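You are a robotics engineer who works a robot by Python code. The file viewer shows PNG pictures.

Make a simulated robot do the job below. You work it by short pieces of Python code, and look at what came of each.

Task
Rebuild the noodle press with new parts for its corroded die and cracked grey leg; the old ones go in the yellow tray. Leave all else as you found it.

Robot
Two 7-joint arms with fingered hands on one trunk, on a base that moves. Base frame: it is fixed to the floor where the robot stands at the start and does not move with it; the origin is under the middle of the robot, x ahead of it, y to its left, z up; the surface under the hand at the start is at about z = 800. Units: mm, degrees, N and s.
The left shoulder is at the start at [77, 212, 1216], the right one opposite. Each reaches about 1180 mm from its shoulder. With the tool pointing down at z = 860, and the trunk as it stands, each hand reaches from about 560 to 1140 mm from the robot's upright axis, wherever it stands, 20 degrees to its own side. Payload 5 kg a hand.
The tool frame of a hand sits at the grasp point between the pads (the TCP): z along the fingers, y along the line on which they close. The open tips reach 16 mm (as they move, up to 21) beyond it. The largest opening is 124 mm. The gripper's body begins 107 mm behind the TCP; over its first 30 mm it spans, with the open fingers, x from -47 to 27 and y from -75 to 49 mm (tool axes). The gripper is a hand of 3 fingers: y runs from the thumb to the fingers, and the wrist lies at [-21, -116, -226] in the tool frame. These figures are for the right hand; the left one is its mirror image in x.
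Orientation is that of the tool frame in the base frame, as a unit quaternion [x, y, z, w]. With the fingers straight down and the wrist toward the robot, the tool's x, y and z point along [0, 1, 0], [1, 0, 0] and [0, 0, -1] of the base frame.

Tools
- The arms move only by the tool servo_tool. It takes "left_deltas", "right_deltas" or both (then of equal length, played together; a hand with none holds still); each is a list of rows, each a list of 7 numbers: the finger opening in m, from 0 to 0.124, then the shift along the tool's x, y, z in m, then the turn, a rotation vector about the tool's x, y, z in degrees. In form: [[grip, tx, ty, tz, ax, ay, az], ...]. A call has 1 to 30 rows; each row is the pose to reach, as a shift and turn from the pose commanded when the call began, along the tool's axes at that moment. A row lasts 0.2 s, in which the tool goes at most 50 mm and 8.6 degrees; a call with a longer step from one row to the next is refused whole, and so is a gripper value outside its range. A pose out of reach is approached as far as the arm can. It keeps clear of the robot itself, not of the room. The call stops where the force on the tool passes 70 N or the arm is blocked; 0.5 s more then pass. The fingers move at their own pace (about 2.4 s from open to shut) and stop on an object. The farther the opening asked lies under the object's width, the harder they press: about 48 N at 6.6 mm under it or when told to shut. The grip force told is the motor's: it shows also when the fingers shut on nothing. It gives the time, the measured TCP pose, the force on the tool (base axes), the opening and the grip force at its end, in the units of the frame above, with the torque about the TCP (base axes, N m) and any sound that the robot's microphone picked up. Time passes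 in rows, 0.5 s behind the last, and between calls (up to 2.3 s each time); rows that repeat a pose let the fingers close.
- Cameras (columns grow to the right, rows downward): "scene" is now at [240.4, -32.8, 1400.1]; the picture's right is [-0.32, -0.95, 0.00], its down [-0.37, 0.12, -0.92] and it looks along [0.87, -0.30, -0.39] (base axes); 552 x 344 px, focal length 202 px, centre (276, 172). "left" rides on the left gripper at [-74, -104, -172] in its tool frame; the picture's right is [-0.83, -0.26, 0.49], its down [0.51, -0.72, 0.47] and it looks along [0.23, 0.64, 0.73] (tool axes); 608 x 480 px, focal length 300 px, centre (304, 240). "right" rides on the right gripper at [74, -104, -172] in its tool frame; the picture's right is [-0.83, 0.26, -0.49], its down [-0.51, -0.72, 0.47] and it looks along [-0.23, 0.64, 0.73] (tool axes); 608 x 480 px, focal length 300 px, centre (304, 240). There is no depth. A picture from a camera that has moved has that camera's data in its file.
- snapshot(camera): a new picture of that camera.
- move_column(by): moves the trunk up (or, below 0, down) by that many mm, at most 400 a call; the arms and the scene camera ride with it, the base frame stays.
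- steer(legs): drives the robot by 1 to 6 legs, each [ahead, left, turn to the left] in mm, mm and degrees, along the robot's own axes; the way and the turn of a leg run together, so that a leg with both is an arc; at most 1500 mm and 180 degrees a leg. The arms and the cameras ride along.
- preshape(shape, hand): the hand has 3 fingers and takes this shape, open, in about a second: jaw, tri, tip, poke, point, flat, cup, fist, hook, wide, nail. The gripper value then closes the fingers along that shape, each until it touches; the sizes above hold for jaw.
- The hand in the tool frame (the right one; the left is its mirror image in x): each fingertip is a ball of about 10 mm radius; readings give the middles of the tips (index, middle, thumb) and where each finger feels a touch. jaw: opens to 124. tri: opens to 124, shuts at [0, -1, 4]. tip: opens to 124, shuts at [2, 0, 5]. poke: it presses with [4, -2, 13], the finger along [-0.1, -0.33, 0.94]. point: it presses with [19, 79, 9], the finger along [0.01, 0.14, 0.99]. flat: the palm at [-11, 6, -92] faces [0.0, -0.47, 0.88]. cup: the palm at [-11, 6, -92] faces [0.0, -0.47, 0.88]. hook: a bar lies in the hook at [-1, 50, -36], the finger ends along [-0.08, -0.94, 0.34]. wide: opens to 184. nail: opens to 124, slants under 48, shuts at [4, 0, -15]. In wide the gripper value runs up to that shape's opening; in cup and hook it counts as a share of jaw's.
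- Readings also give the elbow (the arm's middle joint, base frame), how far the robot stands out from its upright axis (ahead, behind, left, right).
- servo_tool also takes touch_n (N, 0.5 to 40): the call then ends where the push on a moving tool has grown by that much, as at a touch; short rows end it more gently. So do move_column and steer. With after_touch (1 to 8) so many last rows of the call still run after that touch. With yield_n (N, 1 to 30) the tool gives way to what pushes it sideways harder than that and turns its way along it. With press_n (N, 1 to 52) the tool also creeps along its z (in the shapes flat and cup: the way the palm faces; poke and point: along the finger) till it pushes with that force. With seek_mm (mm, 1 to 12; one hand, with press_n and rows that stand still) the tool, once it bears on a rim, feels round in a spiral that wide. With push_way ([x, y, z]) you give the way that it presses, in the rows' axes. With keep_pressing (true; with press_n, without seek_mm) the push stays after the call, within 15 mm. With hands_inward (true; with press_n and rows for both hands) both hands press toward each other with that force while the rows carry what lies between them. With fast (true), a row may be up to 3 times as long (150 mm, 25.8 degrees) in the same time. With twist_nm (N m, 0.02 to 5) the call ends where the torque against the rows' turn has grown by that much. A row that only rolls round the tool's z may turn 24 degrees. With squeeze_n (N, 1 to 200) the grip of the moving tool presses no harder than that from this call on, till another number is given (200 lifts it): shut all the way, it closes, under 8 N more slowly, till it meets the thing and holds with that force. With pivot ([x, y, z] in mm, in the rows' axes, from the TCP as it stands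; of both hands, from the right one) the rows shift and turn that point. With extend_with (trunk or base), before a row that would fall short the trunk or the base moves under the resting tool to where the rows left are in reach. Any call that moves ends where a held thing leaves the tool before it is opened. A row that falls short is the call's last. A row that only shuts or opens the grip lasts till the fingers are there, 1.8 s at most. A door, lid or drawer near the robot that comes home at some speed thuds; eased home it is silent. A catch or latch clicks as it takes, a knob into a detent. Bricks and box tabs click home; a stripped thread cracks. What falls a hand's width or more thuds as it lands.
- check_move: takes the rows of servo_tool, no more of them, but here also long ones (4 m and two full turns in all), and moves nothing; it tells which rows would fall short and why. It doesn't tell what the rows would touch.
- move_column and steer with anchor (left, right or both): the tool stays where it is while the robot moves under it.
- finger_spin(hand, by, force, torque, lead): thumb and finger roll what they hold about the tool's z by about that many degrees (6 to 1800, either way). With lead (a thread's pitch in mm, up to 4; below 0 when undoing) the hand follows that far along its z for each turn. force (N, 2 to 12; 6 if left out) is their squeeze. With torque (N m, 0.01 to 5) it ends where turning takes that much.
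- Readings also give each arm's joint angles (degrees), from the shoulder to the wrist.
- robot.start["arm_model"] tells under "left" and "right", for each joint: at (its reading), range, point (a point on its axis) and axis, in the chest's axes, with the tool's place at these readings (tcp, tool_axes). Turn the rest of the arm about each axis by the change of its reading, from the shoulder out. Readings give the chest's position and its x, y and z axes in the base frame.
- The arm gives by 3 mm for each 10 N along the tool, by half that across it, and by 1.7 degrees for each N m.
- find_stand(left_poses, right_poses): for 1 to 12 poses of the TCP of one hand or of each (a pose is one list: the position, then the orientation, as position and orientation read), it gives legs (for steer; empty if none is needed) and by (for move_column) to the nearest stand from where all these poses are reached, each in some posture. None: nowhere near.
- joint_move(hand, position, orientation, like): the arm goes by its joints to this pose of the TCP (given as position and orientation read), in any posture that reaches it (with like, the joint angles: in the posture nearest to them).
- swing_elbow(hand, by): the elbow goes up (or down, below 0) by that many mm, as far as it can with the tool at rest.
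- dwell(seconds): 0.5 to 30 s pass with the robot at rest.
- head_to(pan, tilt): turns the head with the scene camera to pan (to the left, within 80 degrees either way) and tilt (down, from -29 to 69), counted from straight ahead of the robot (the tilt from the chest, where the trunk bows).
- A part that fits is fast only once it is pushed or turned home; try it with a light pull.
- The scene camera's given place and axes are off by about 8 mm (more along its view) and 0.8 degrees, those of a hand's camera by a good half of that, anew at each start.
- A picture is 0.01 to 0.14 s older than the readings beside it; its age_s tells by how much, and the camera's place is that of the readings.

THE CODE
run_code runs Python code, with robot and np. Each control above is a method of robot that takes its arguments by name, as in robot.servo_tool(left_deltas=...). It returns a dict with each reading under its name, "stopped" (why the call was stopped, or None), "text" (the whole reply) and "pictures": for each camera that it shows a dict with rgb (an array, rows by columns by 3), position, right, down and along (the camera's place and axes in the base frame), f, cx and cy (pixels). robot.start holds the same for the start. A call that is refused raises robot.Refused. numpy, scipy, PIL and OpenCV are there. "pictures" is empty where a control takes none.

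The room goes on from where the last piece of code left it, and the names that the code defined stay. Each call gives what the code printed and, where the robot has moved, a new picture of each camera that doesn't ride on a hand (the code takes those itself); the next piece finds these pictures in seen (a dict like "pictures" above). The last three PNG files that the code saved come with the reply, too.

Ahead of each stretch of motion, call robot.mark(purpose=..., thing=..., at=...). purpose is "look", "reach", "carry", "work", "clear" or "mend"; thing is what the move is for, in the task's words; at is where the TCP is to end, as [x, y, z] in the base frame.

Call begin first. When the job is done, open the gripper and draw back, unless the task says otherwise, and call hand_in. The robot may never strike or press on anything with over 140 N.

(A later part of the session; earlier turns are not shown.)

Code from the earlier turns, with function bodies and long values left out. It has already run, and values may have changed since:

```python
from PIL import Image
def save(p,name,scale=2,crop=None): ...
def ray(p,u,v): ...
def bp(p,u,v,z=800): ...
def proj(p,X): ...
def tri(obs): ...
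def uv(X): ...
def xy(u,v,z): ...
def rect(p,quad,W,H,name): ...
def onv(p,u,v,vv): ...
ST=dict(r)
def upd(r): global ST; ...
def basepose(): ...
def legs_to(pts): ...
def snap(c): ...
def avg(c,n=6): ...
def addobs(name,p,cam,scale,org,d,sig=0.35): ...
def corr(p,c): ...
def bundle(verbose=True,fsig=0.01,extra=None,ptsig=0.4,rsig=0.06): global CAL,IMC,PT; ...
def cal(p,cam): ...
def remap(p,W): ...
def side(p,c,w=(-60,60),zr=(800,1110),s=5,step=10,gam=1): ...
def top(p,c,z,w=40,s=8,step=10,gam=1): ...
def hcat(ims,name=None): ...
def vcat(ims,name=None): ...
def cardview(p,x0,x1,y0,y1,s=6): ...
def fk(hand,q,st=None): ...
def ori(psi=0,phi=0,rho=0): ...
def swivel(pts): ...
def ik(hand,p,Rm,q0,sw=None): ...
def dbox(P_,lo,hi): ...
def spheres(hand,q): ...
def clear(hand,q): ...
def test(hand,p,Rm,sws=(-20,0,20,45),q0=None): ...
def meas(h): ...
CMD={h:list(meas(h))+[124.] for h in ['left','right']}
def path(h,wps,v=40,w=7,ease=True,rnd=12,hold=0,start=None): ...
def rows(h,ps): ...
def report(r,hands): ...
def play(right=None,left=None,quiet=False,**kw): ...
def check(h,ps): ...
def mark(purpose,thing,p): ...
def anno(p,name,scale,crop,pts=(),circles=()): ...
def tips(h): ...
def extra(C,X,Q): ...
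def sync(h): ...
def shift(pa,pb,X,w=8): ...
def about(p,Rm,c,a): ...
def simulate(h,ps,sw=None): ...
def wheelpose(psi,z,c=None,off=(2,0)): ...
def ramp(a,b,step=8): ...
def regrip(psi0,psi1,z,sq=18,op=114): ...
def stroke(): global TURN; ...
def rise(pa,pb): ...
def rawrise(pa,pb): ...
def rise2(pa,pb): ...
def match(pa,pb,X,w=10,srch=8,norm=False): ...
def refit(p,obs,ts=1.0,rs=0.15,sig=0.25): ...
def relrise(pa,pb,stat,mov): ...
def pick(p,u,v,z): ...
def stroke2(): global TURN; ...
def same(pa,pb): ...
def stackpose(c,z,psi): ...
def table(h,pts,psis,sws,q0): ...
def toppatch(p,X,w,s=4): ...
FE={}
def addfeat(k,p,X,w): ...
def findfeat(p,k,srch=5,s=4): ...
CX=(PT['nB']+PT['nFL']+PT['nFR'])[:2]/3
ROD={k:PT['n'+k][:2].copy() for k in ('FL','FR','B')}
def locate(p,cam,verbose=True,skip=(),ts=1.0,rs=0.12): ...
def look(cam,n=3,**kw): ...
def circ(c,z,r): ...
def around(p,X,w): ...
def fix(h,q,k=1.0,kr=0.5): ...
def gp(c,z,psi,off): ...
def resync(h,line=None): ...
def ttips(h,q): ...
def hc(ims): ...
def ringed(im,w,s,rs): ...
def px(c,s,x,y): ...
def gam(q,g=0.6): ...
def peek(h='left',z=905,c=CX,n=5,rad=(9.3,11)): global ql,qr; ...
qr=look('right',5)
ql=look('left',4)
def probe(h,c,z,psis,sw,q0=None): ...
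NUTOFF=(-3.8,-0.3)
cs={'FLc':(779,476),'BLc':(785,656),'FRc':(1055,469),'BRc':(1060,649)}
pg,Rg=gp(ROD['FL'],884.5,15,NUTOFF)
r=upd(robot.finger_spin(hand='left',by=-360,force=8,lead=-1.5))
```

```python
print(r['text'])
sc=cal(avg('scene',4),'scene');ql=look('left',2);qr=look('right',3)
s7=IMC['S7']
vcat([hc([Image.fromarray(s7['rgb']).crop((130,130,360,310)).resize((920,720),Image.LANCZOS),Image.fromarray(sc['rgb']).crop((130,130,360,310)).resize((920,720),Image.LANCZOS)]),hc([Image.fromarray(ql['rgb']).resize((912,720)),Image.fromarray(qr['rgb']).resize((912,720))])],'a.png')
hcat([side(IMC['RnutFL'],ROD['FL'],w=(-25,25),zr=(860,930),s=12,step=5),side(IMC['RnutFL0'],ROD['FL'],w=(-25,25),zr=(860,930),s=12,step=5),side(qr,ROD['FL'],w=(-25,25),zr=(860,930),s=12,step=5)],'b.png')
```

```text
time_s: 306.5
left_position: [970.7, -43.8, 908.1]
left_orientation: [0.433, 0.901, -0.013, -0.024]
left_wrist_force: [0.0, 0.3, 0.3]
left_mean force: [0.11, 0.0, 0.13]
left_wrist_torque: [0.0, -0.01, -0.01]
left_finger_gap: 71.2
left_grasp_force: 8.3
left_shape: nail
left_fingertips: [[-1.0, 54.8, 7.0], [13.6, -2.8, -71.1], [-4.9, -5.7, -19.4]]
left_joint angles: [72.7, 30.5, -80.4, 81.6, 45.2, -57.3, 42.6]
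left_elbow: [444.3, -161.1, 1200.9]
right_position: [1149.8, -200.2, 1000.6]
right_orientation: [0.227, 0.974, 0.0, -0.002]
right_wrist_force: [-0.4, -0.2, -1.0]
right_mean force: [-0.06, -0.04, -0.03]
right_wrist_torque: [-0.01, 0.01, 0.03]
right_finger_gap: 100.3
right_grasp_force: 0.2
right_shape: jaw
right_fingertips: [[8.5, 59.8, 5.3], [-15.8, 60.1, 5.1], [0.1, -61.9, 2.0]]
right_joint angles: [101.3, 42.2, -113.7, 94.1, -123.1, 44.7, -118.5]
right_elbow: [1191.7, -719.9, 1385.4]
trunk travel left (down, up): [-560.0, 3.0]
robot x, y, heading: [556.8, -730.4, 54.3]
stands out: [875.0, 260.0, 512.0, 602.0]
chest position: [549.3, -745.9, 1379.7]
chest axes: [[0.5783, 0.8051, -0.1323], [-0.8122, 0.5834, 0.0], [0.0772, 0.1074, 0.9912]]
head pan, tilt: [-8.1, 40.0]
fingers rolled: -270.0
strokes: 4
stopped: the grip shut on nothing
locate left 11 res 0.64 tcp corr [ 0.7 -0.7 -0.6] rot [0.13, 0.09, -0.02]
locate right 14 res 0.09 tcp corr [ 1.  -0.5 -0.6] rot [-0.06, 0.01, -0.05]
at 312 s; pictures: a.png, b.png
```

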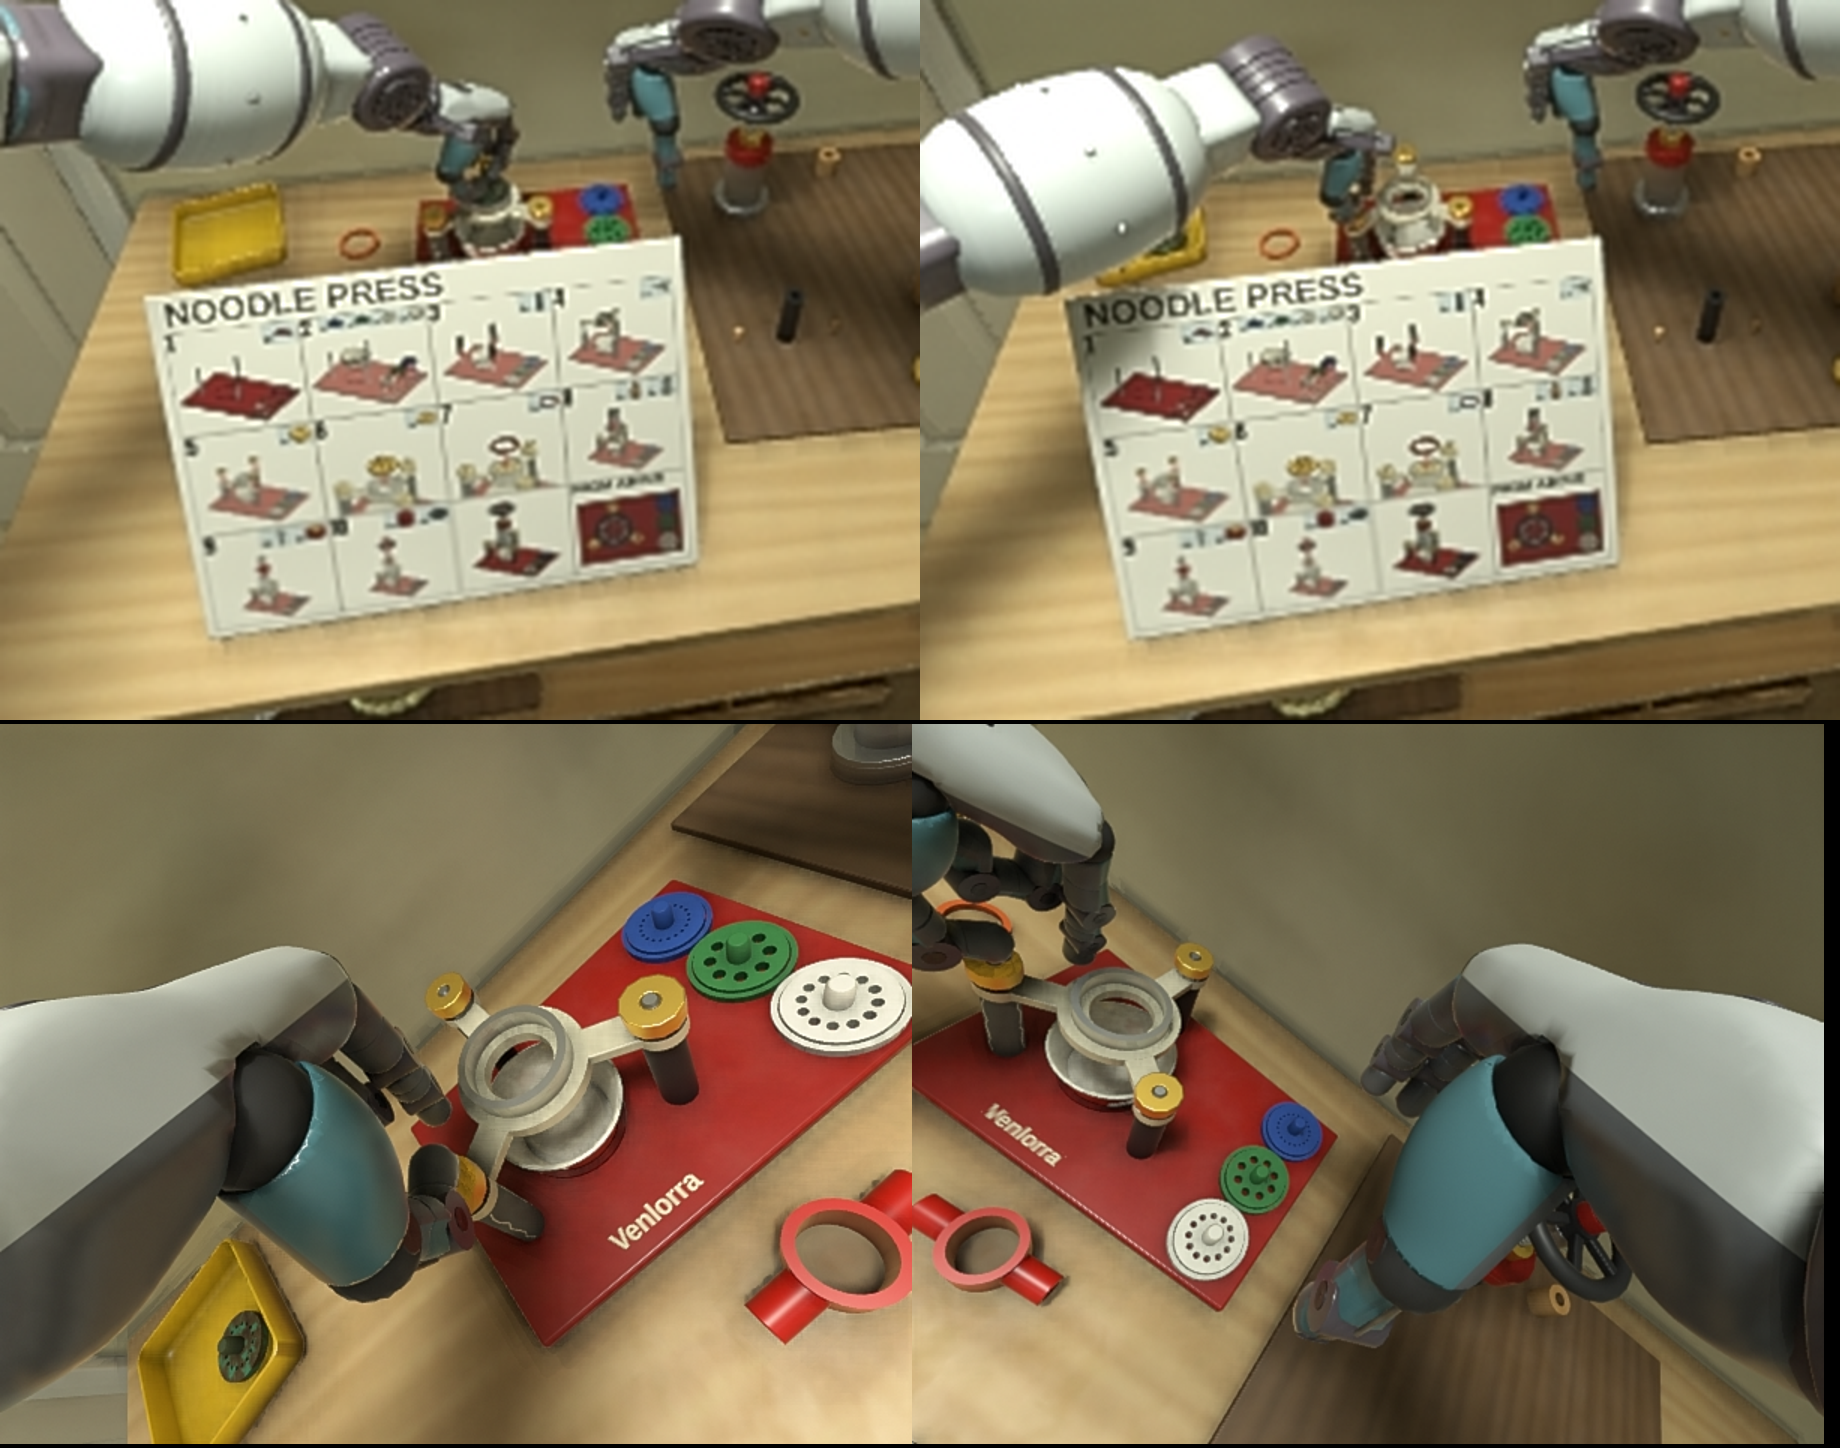

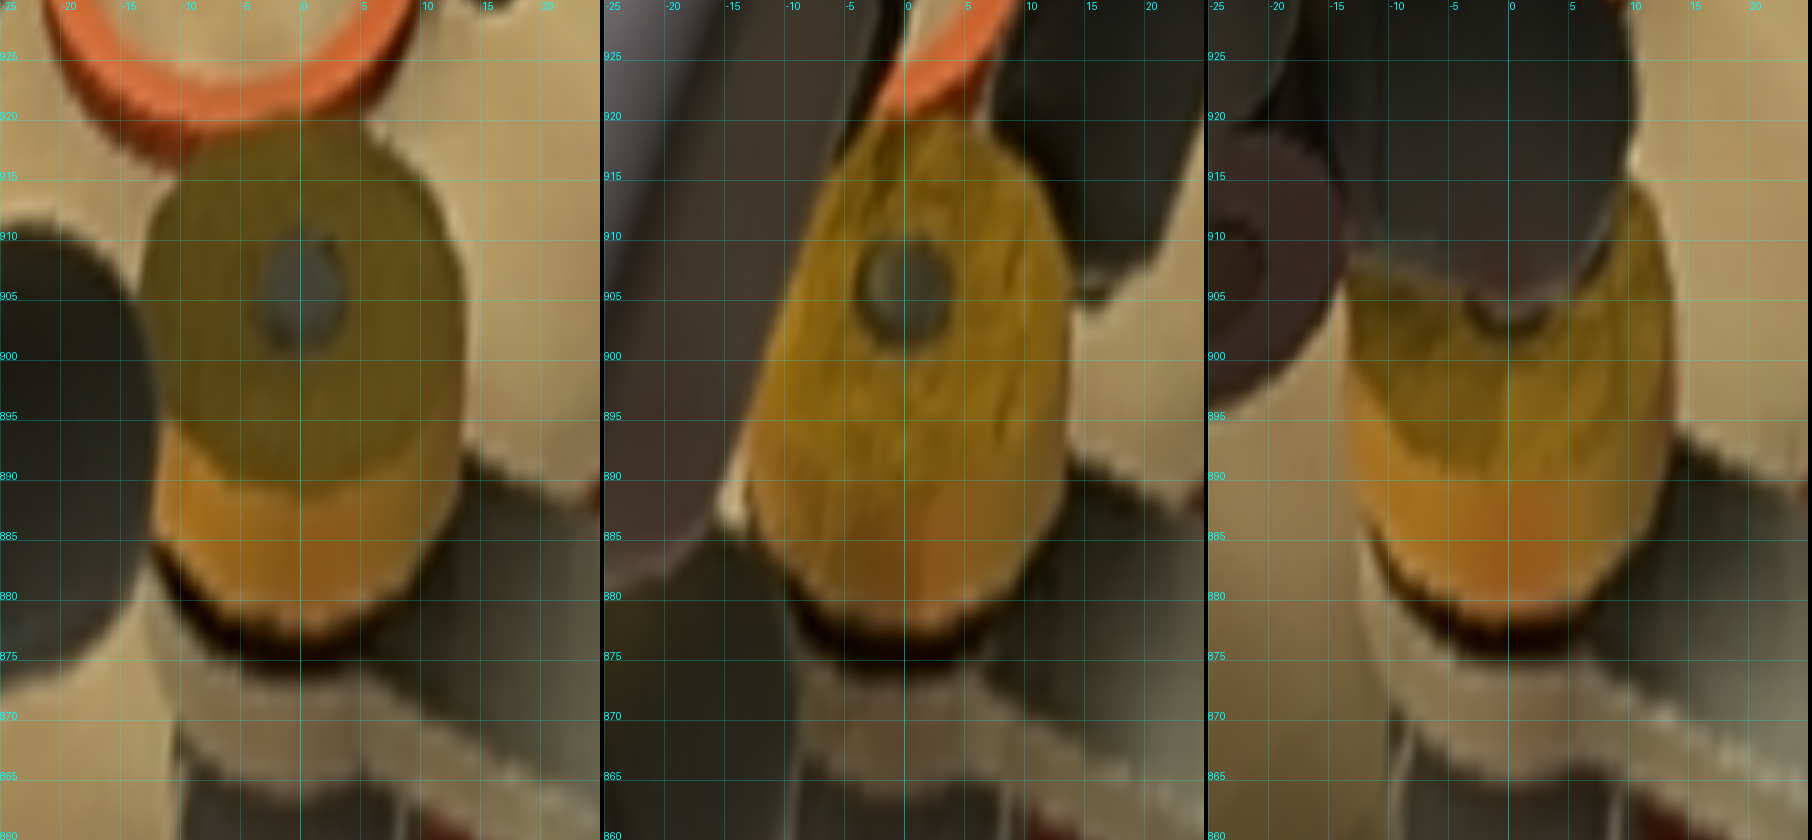

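```python
sync('left');CMD['left'][0]=ql['true'].copy();CMD['left'][2]=30
p,Rm=CMD['left'][:2]
mark('mend','brass nut on the grey leg',p+[0,0,24])
r=play(left=[(p+[0,0,8],Rm,30),(p+[0,0,18],Rm,40),(p+[0,0,24],Rm,52),(p+[0,0,24],Rm,60)])
r=upd(robot.swing_elbow(hand='left',by=170));report(r,['left'])
r=upd(robot.preshape(shape='tip',hand='left'));report(r,['left']);CMD['left'][2]=124
ql=look('left',3);print(ql['true'],CMD['left'][0])
```

```text
t 313.4 stopped None
  > left joints allow a turn about the tool's z of: [110.0, -140.0]
left pos [813.9 530.9 932.3] -cmd [ 0.3 -0.7  0.8] rot [0.0, 0.0, 0.1] F [-0.4 -0.3 -0.1] T [-0.03, -0.02, 0.02] gap 63.7 grip 12.2
   tips [[0.1, 38.5, -0.4], [12.7, -4.3, -58.0], [-1.0, -37.0, -6.0]] q [74, 31, -80, 83, 46, -59, 42] sw -12 {'card': 34, 'shelf': 214, 'brk': 271, 'wall': 139, 'low': 996} chest [ 881.8 -283.7 1379.7]
t 315.3 stopped None
left pos [812.8 532.1 932.2] -cmd [-0.8  0.5  0.7] rot [0.25, -0.07, 0.1] F [-0.5  0.   0.2] T [-0.02, 0.01, -0.03] gap 59.7 grip 0.0
   tips [[0.2, 39.7, -5.0], [12.2, -3.6, -56.8], [-1.1, -40.6, -6.4]] q [102, 26, -124, 83, 61, -38, 64] sw 28 {'card': 85, 'shelf': 161, 'brk': 207, 'wall': 139, 'low': 996} chest [ 880.6 -282.8 1379. ]
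t 316.2 stopped None
left pos [812.8 531.6 931.9] -cmd [-0.8  0.   0.4] rot [0.0, 0.0, 0.0] F [-0.3 -0.2  0.5] T [-0.02, -0.01, 0.0] gap 118.6 grip 0.0
   tips [[0.5, 70.6, 3.2], [12.2, -3.6, -56.8], [-0.1, -71.8, 1.7]] q [102, 26, -124, 83, 61, -38, 64] sw 28 {'card': 85, 'shelf': 161, 'brk': 207, 'wall': 139, 'low': 995} chest [ 881.6 -283.  1378.8]
locate left 11 res 0.54 tcp corr [-0.5 -1.  -0.9] rot [0.08, 0.07, -0.02]
[812.3 530.6 931. ] [813.6 531.6 931.5]
at 316 s; pictures: scene
```

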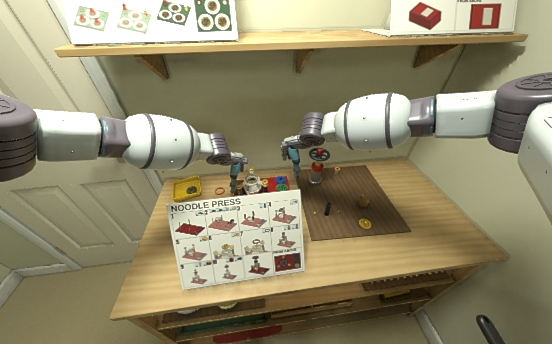

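```python
def resid(q):
    print({k:(np.round(m[2],1).tolist(),round(m[1],2)) for k in FE for m in [findfeat(q,k)] if m and m[1]>.8})
resid(ql)
fix('left',ql,kr=0)
IDX={'left':np.array([-0.8,37.3,5.0])}
def orbpose(h,c,z,psi,th,rho,egg=1.6):
    Rm=ori(psi);rr=rho+egg*max(0,-np.cos(np.radians(th-90-psi)))**2
    return np.array([c[0]+rr*np.cos(np.radians(th)),c[1]+rr*np.sin(np.radians(th)),z])-Rm@IDX[h],Rm
p,Rm=orbpose('left',ROD['FL'],903.5,-15,75,26)
mark('reach','brass nut on the grey leg',p)
r=play(left=path('left',[(p+[0,0,14],Rm,56,10),(p,Rm,56,6)],rnd=4,hold=1))
peek(z=900,c=ROD['FL']);resid(ql)
```

```text
{'lgV': ([0.1, -0.1], 0.91), 'lgo': ([-0.0, -0.1], 0.94), 'lga': ([-0.0, -0.1], 0.95), 'wL': ([0.1, -0.1], 0.92), 'wF': ([0.1, -0.1], 0.95), 'gL': ([-0.0, 0.1], 0.92), 'gR': ([0.0, 0.3], 0.91), 'gF': ([0.1, 0.2], 0.94), 'bF': ([0.0, 0.2], 0.94), 'nFRt': ([0.1, 0.1], 0.82), 'BLc': ([-0.8, -0.0], 0.99), 'BRc': ([-0.7, -0.1], 0.99)}
t 318.7 stopped None
  > left joints allow a turn about the tool's z of: [20.0, -150.0]
left pos [812.1 520.1 910. ] -cmd [2.2 0.5 1.5] rot [-0.15, 0.2, -0.13] F [-0.1  0.2  0.1] T [-0.02, -0.02, 0.04] gap 55.9 grip 0.0
   tips [[0.8, 37.5, 4.4], [13.0, -4.0, -57.3], [-0.3, -39.3, 4.5]] q [99, 28, -122, 85, 53, -36, 69] sw 26 {'card': 55, 'shelf': 189, 'brk': 232, 'wall': 153, 'low': 974} chest [ 881.6 -282.8 1378.8]
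locate left 10 res 0.66 tcp corr [-0.4 -0.9  0.4] rot [0.06, 0.01, 0.01]
locate right 15 res 0.12 tcp corr [ 0.8 -0.6 -0.6] rot [-0.1, 0.02, -0.07]
true [811.7 519.2 910.4] cmd [809.9 519.6 908.5] tips [820.7 555.6 905.9] [801.7 481.2 906. ] mid [811.2 518.4 905.9]
touch [[-2.9, 6.4, -11.7], None, [-3.2, -7.1, -14.0]] [array([816.2, 524.6, 922.1]), None, array([813. , 511.5, 924.4])]
{'lgV': ([0.1, -0.1], 0.93), 'lgo': ([-0.1, -0.0], 0.95), 'lga': ([-0.1, 0.0], 0.96), 'wL': ([0.1, -0.1], 0.92), 'wF': ([0.1, -0.1], 0.95), 'gL': ([-0.2, 0.1], 0.91), 'gR': ([0.0, 0.2], 0.88), 'gF': ([0.1, 0.1], 0.93), 'bF': ([0.1, 0.1], 0.93), 'BRc': ([-0.8, -0.2], 0.98)}
at 319 s; pictures: scene, a.png
```

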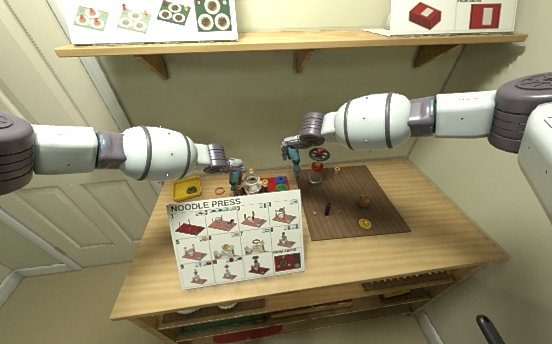

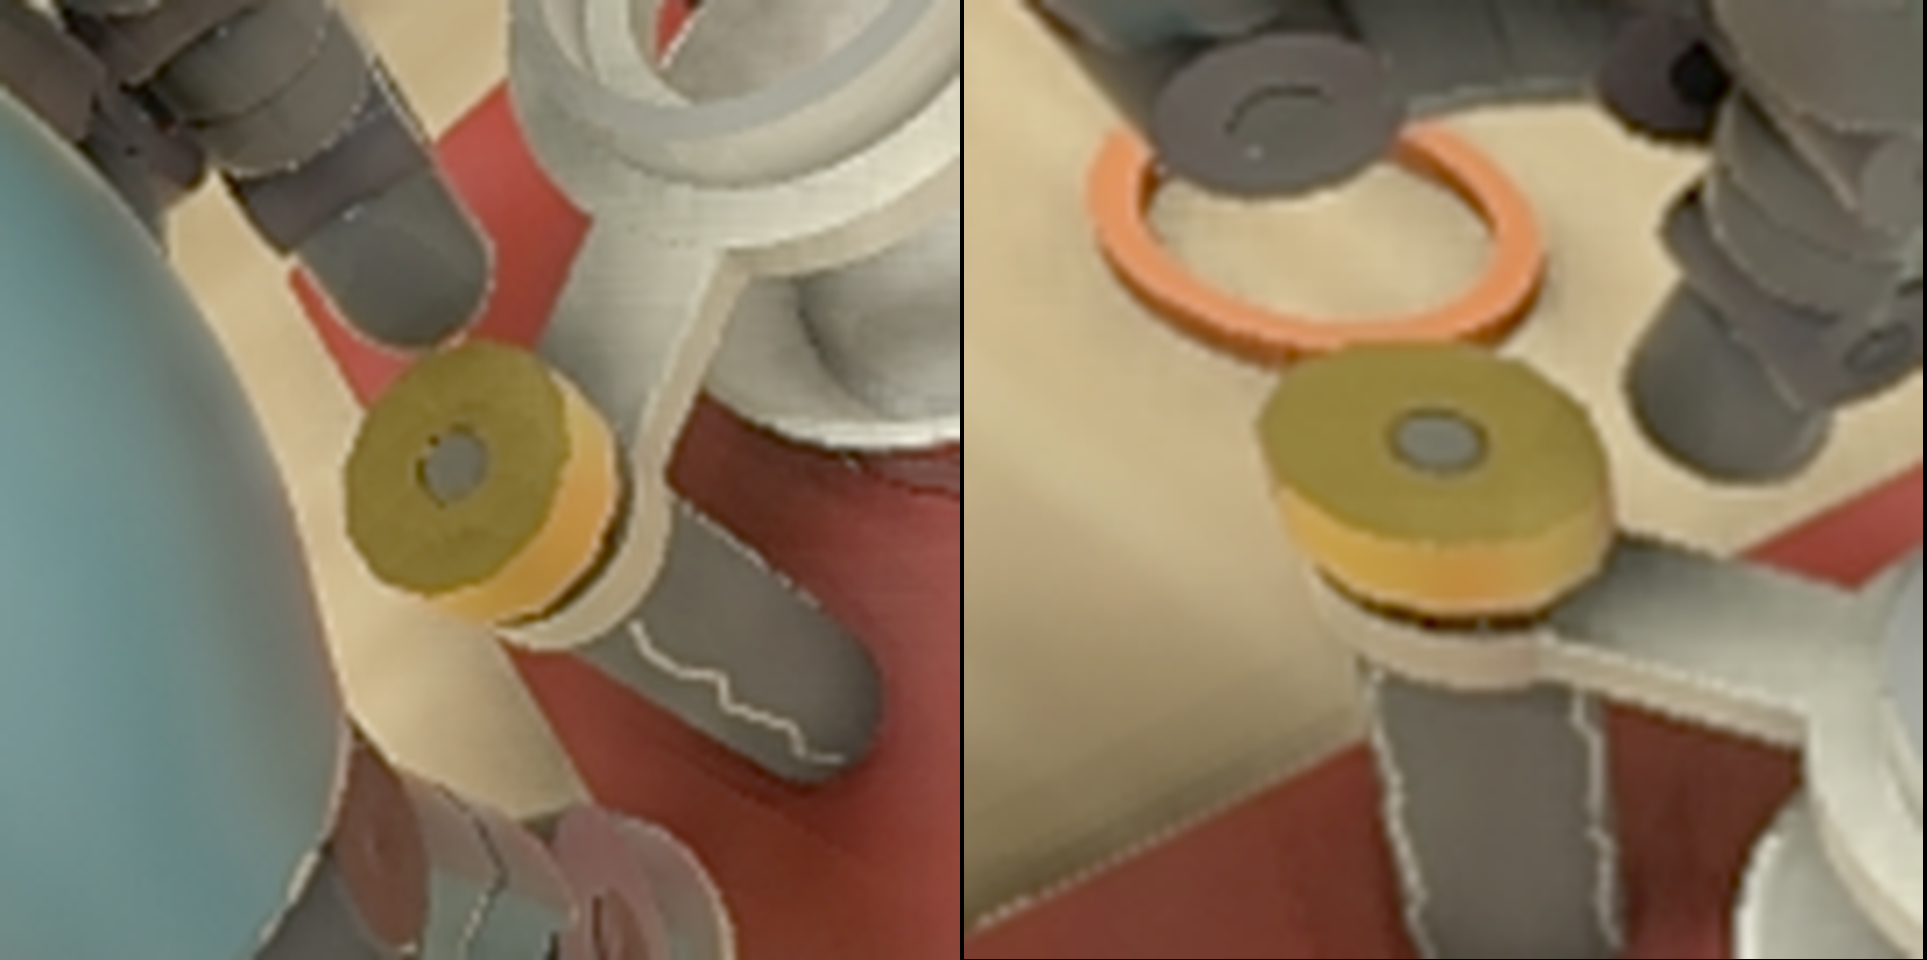

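```python
FE2={k:FE.pop(k) for k in ('BLc','BRc')}
ql=look('left',4);print(ql['true'])
IDX['left']=np.array([0,37.4,4.7]);fix('left',ql)
def orbit(h,c,z0,dz,psi,deg,g=56,rho=21.2,step=15,th0=None,lead=True):
    th0=90+psi if th0 is None else th0;sg=np.sign(deg)
    ps=[orbpose(h,c,z0,psi,th0-sg*4,rho+2.2)+(g,),orbpose(h,c,z0,psi,th0,rho+.5)+(g,)] if lead else []
    for a in ramp(0,deg,step): ps.append(orbpose(h,c,z0+dz*a/deg,psi,th0+a,rho)+(g,))
    return ps
def nutview(c,qs,zr=(865,930)): hcat([side(q,c,w=(-25,25),zr=zr,s=11,step=5) for q in qs],'b.png')
q0=qr
ps=orbit('left',ROD['FL'],903.6,2.2,-15,360)
mark('work','brass nut on the grey leg',ps[-1][0])
r=play(left=ps);print(len(ps))
peek(z=900,c=ROD['FL']);nutview(ROD['FL'],[IMC['RnutFL'],q0,qr])
```

```text
locate left 9 res 0.22 tcp corr [-0.4 -1.   0.5] rot [-0.0, -0.01, 0.01]
[811.7 519.1 910.5]
t 324.4 stopped None
  > left joints allow a turn about the tool's z of: [20.0, -160.0]
left pos [809.3 516.4 909.8] -cmd [-0.1  1.7 -0.7] rot [0.13, -0.09, 0.23] F [0.7 0.2 0.4] T [-0.02, -0.0, 0.04] gap 55.9 grip 0.0
   tips [[0.8, 37.5, 4.4], [12.4, -3.9, -56.9], [-0.3, -39.3, 4.5]] q [98, 29, -122, 86, 51, -36, 71] sw 25 {'card': 51, 'shelf': 191, 'brk': 235, 'wall': 156, 'low': 975} chest [ 881.5 -283.2 1379.1]
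27
locate left 9 res 0.19 tcp corr [-0.5  0.2 -0.1] rot [-0.03, -0.12, -0.11]
locate right 13 res 0.07 tcp corr [ 0.9 -0.6 -0.6] rot [-0.06, 0.02, -0.05]
true [808.8 516.6 909.7] cmd [809.4 514.7 910.5] tips [817.6 553.  905.4] [799.1 478.5 905.1] mid [808.4 515.8 905.2]
touch [[-2.9, 6.4, -11.7], None, [-3.2, -7.1, -14.0]] [array([813.2, 522. , 921.4]), None, array([810.1, 508.9, 923.7])]
at 324 s; pictures: scene, a.png, b.png
```

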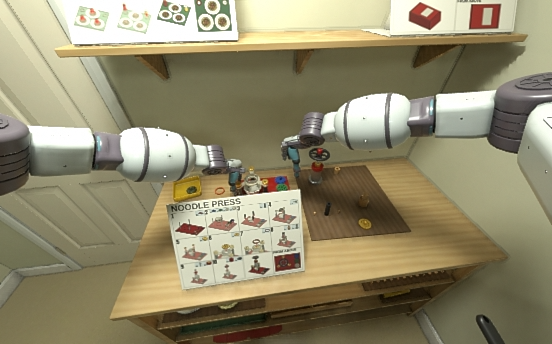

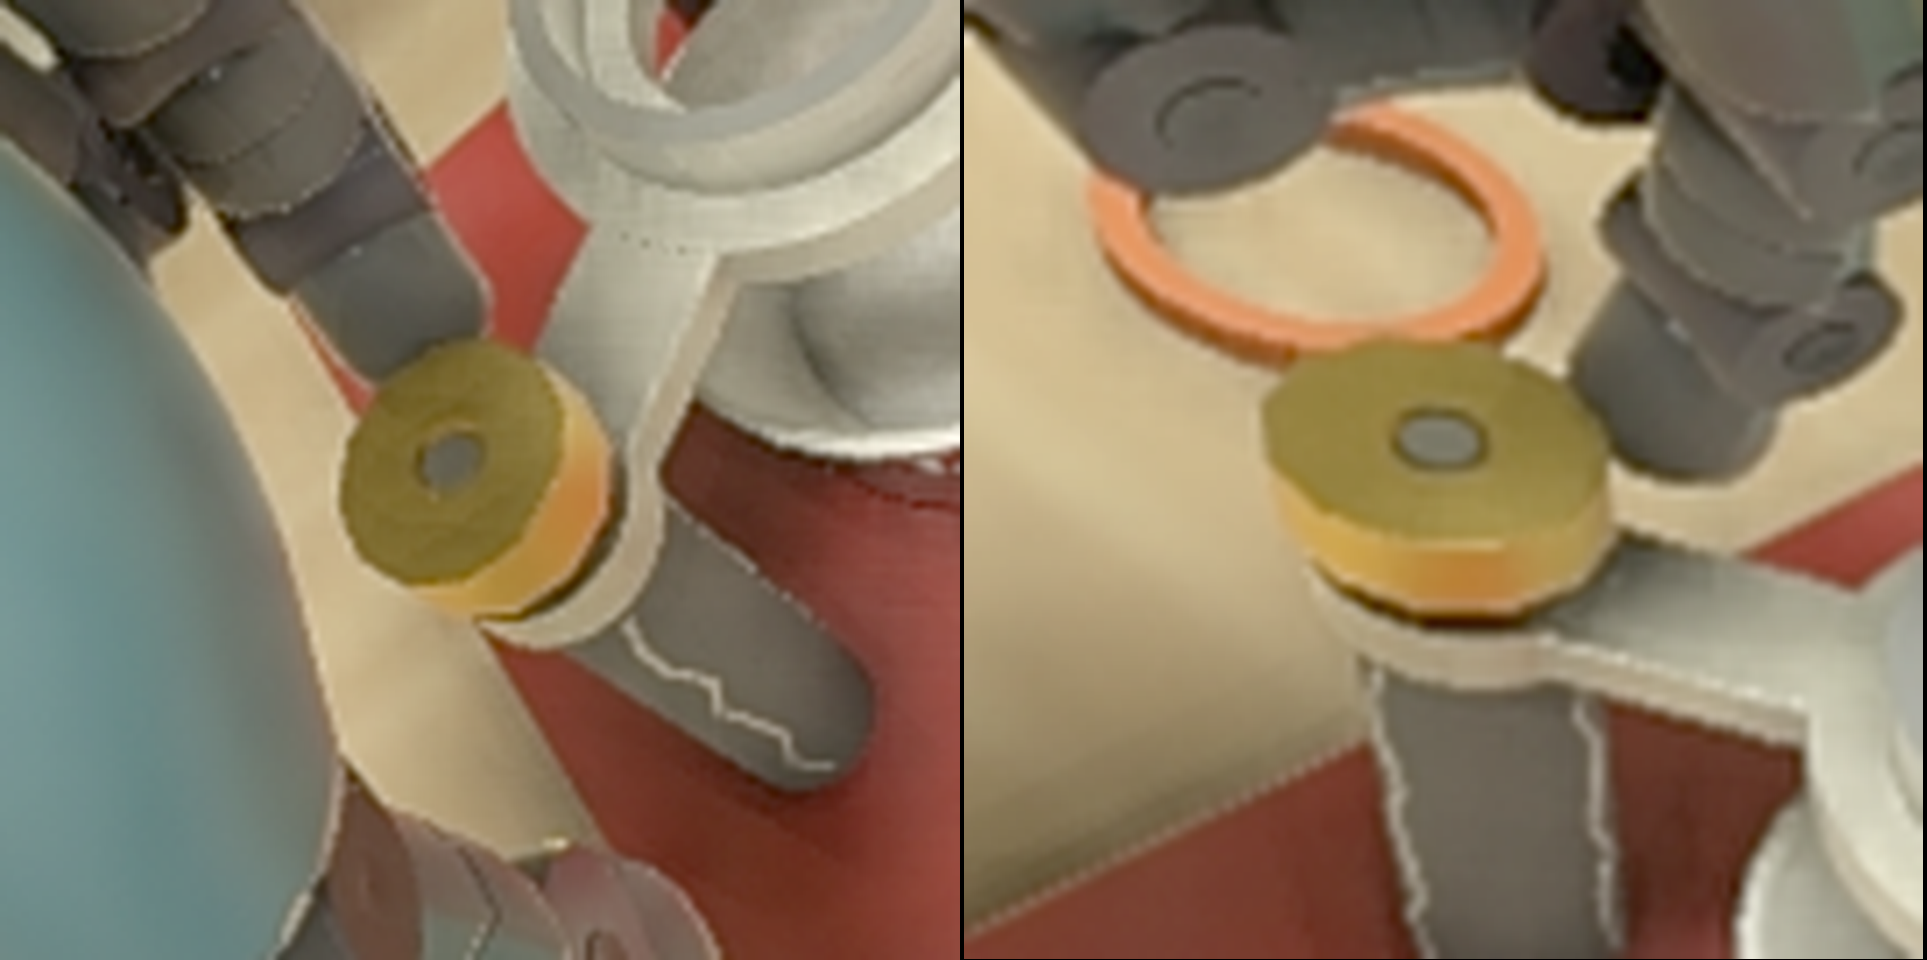

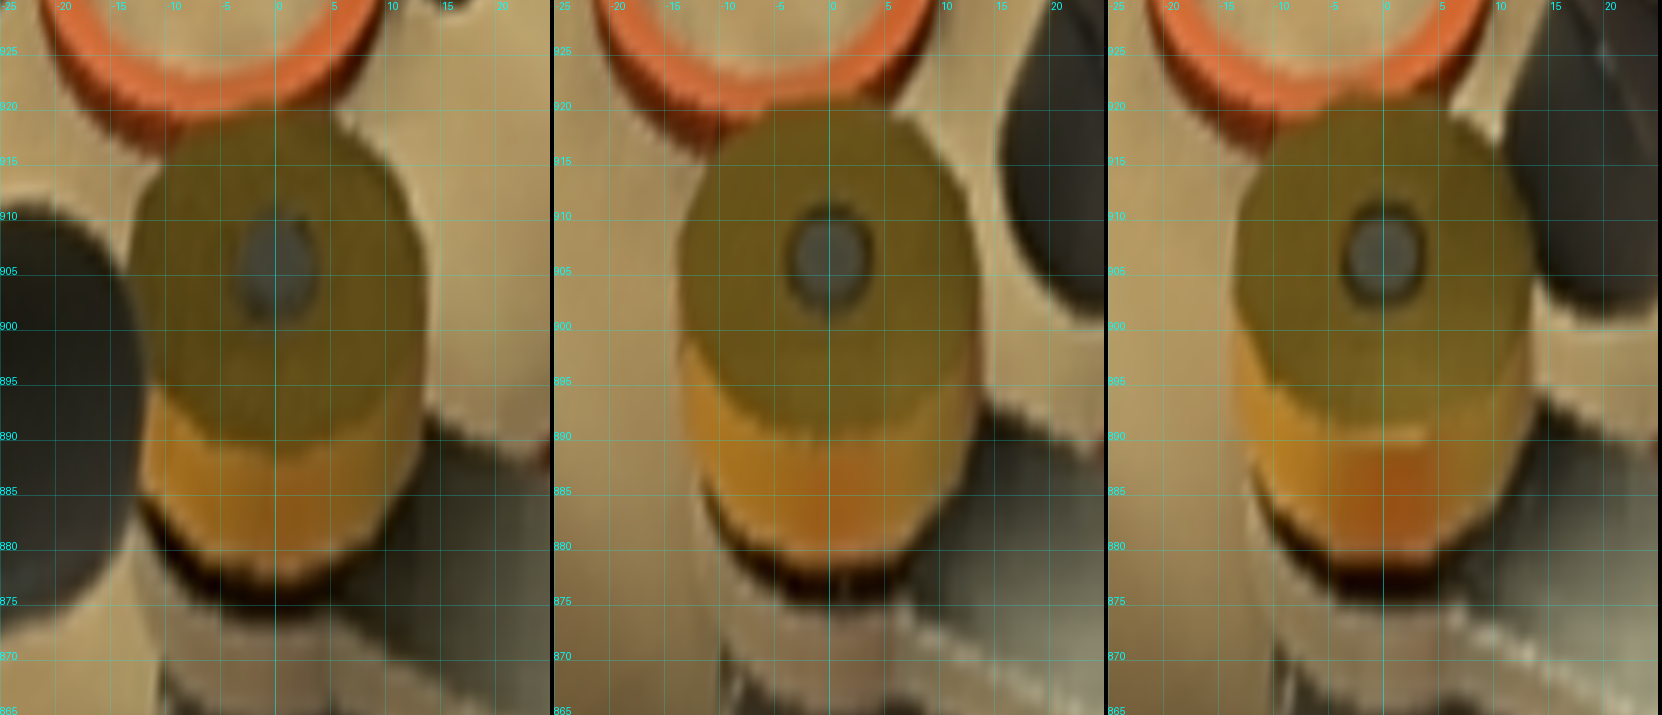

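```python
c=ROD['FL']
rowsim=[]
for q in (IMC['LnutFL'],IMC['RnutFL']): rowsim.append(ringed(top(q,c,905,w=20,s=12,step=5,gam=.7),20,12,(4,13.5)))
for q in (ql,qr): rowsim.append(ringed(top(q,c,905,w=20,s=12,step=5,gam=.7),20,12,(4,13.5)))
r2=[ringed(top(q,c,890,w=20,s=12,step=5,gam=.7),20,12,(4,13.5)) for q in (IMC['Ldie'],IMC['Rdie'])]
r2=[ringed(top(q,CX,902.5,w=40,s=6,step=5,gam=.7),40,6,(25.5,29.5)) for q in (IMC['LnutFL'],IMC['RnutFL'],ql,qr)]
T=ttips('left',ql)
r3=[anno(gam(q),None,12,around(q,T[0],20),pts=[(T[0],9.0)]) for q in (ql,qr)]
vcat([hc(rowsim),hc(r2),hc(r3)],'a.png')
```

```text
at 324 s; pictures: a.png
```

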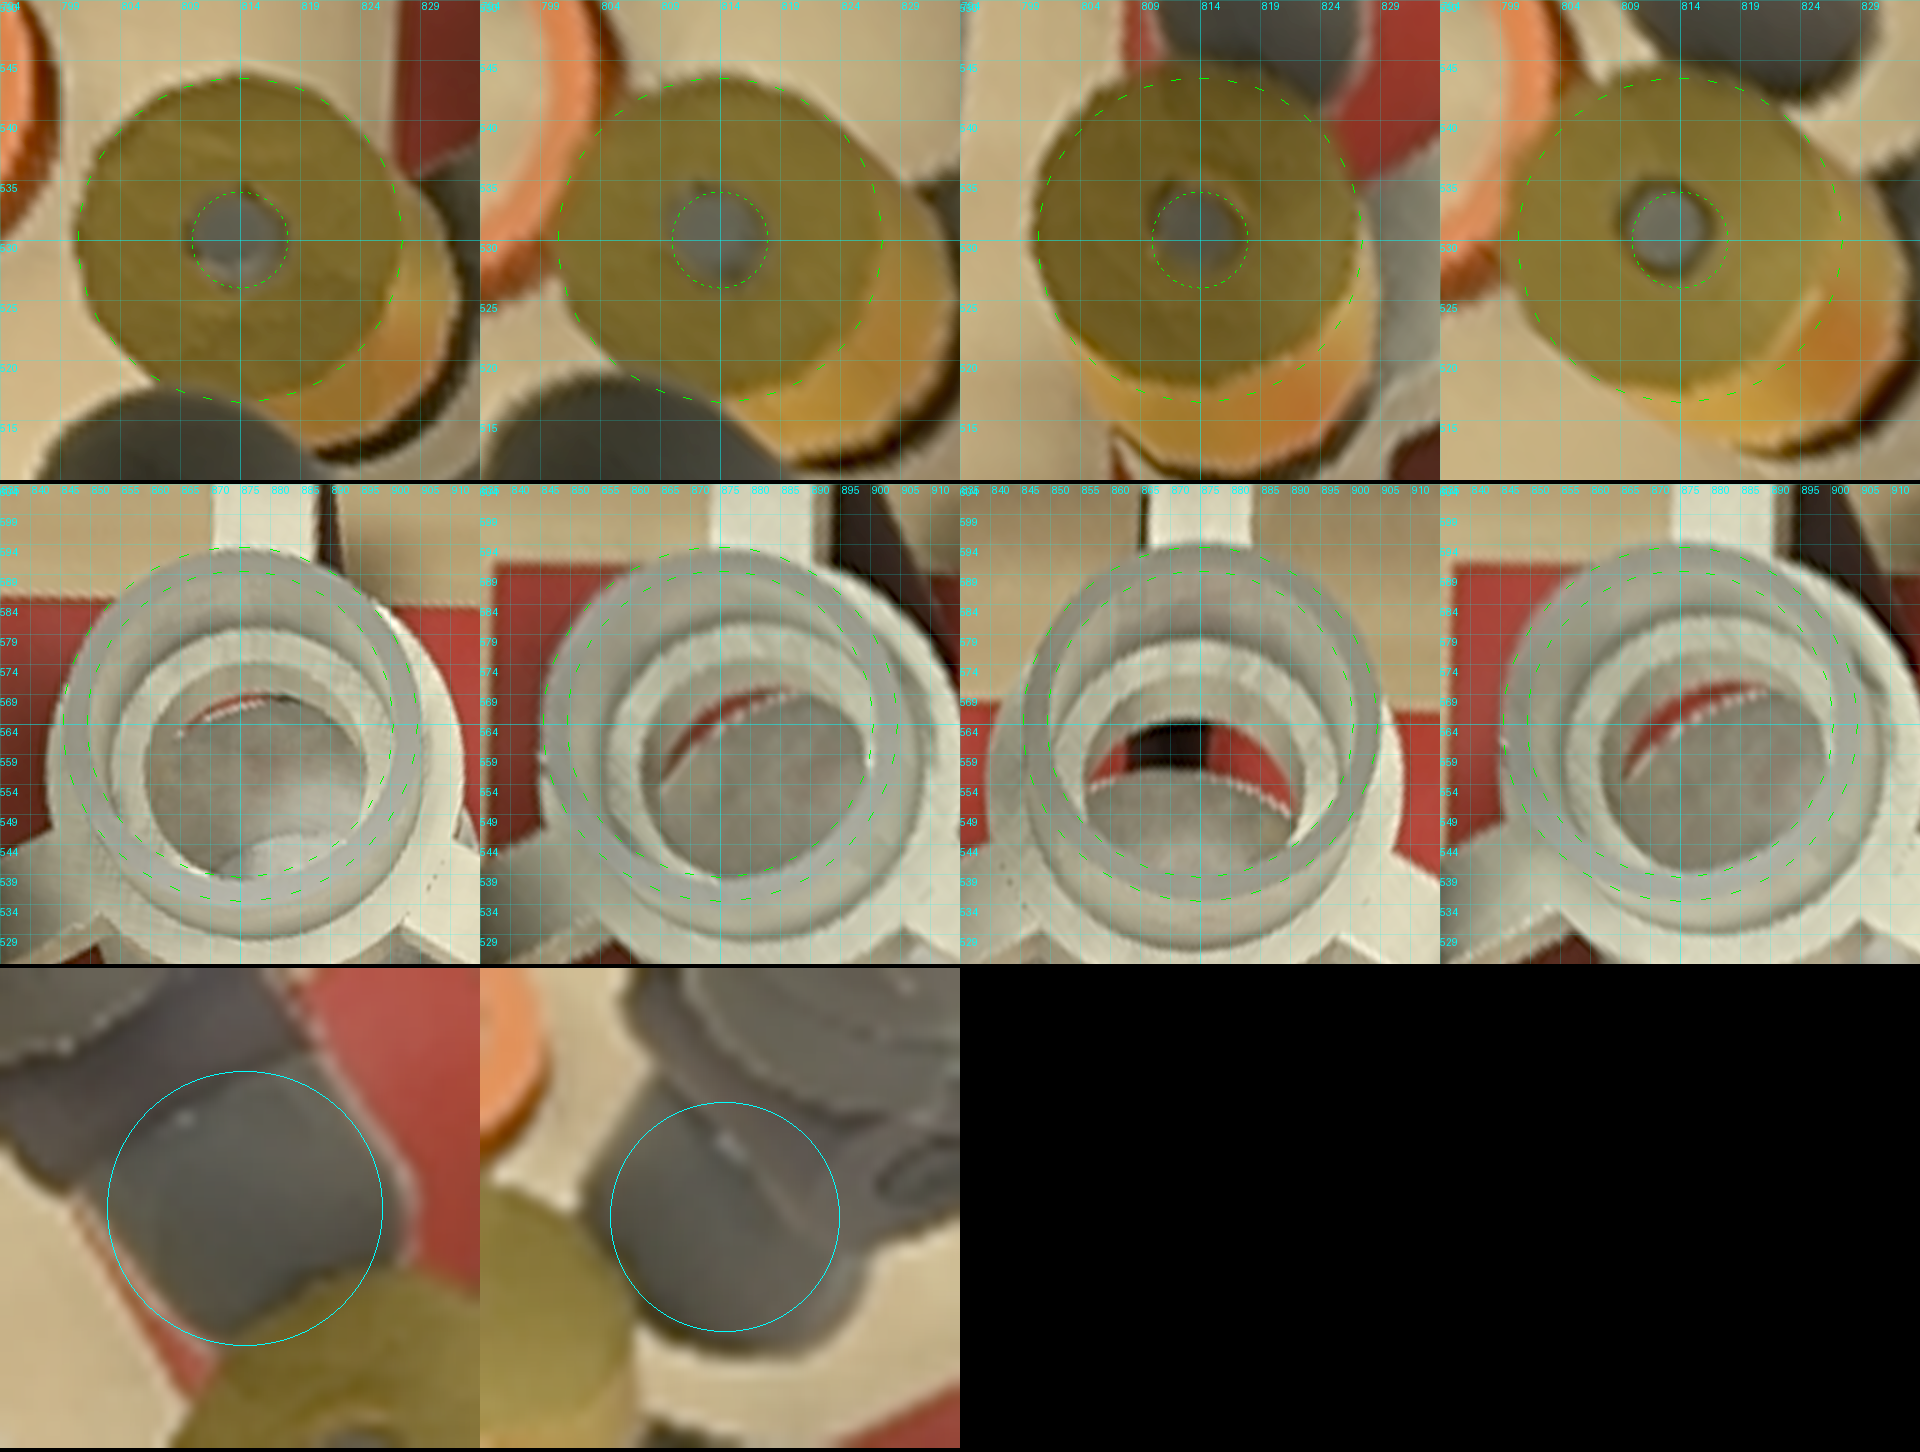

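```python
q0=qr
fix('left',ql,k=0.5)
mark('work','brass nut on the grey leg',CMD['left'][0])
for i in range(4):
    ps=orbit('left',ROD['FL'],903.8+.4*i,.4,-15,90,rho=19.3,th0=75+90*i,lead=False)
    if i==0: ps=[orbpose('left',ROD['FL'],903.8,-15,75,19.6)+(56,)]+ps
    r=play(left=ps,quiet=True)
    q=look('left',2,verbose=False);t=q['true']+q['R']@np.array(ST['left_fingertips'][0]);d=t[:2]-ROD['FL']
    print(i,'F',uv(r['left_wrist_force']),'tip',ST['left_fingertips'][0],'rho %.1f th %.0f z %.1f'%(np.linalg.norm(d),np.degrees(np.arctan2(d[1],d[0])),t[2]),[l for l in r['text'].split('\n') if 'touch' in l or 'heard' in l])
    if r['stopped'] or np.linalg.norm(r['left_wrist_force'])>22: break
peek(z=900,c=ROD['FL']);nutview(ROD['FL'],[IMC['RnutFL'],q0,qr])
```

```text
0 F [-1.4  2.9  1.3] tip [0.2, 36.6, 5.3] rho 22.2 th 165 z 903.0 ['left_touch: [[-8.3, 36.0, 2.9], -, -]']
1 F [-2.5 -4.3  0.3] tip [-0.4, 35.1, 5.1] rho 24.6 th -109 z 904.5 ['left_touch: [[-1.7, 45.9, 2.7], -, -]']
2 F [ 2.6 -1.  -0.5] tip [-0.6, 41.6, 5.4] rho 19.6 th -10 z 904.6 ['left_touch: [[7.8, 43.4, 2.7], -, -]']
3 F [-0.8  1.1  0.2] tip [1.8, 39.1, 6.5] rho 21.3 th 87 z 905.2 ['left_touch: [[-0.9, 32.3, 4.7], -, -]']
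locate left 9 res 0.19 tcp corr [ 0.2 -0.4  0.6] rot [0.06, -0.01, -0.03]
locate right 13 res 0.09 tcp corr [ 1.  -0.6 -0.7] rot [-0.07, 0.02, -0.04]
true [806.5 513.4 911.6] cmd [808.9 512.8 910.1] tips [814.8 551.6 905.2] [796.7 475.3 907.1] mid [805.8 513.5 906.1]
touch [[-0.9, 32.3, 4.7], None, None] [array([815.7, 544.4, 907. ]), None, None]
at 332 s; pictures: scene, a.png, b.png
```

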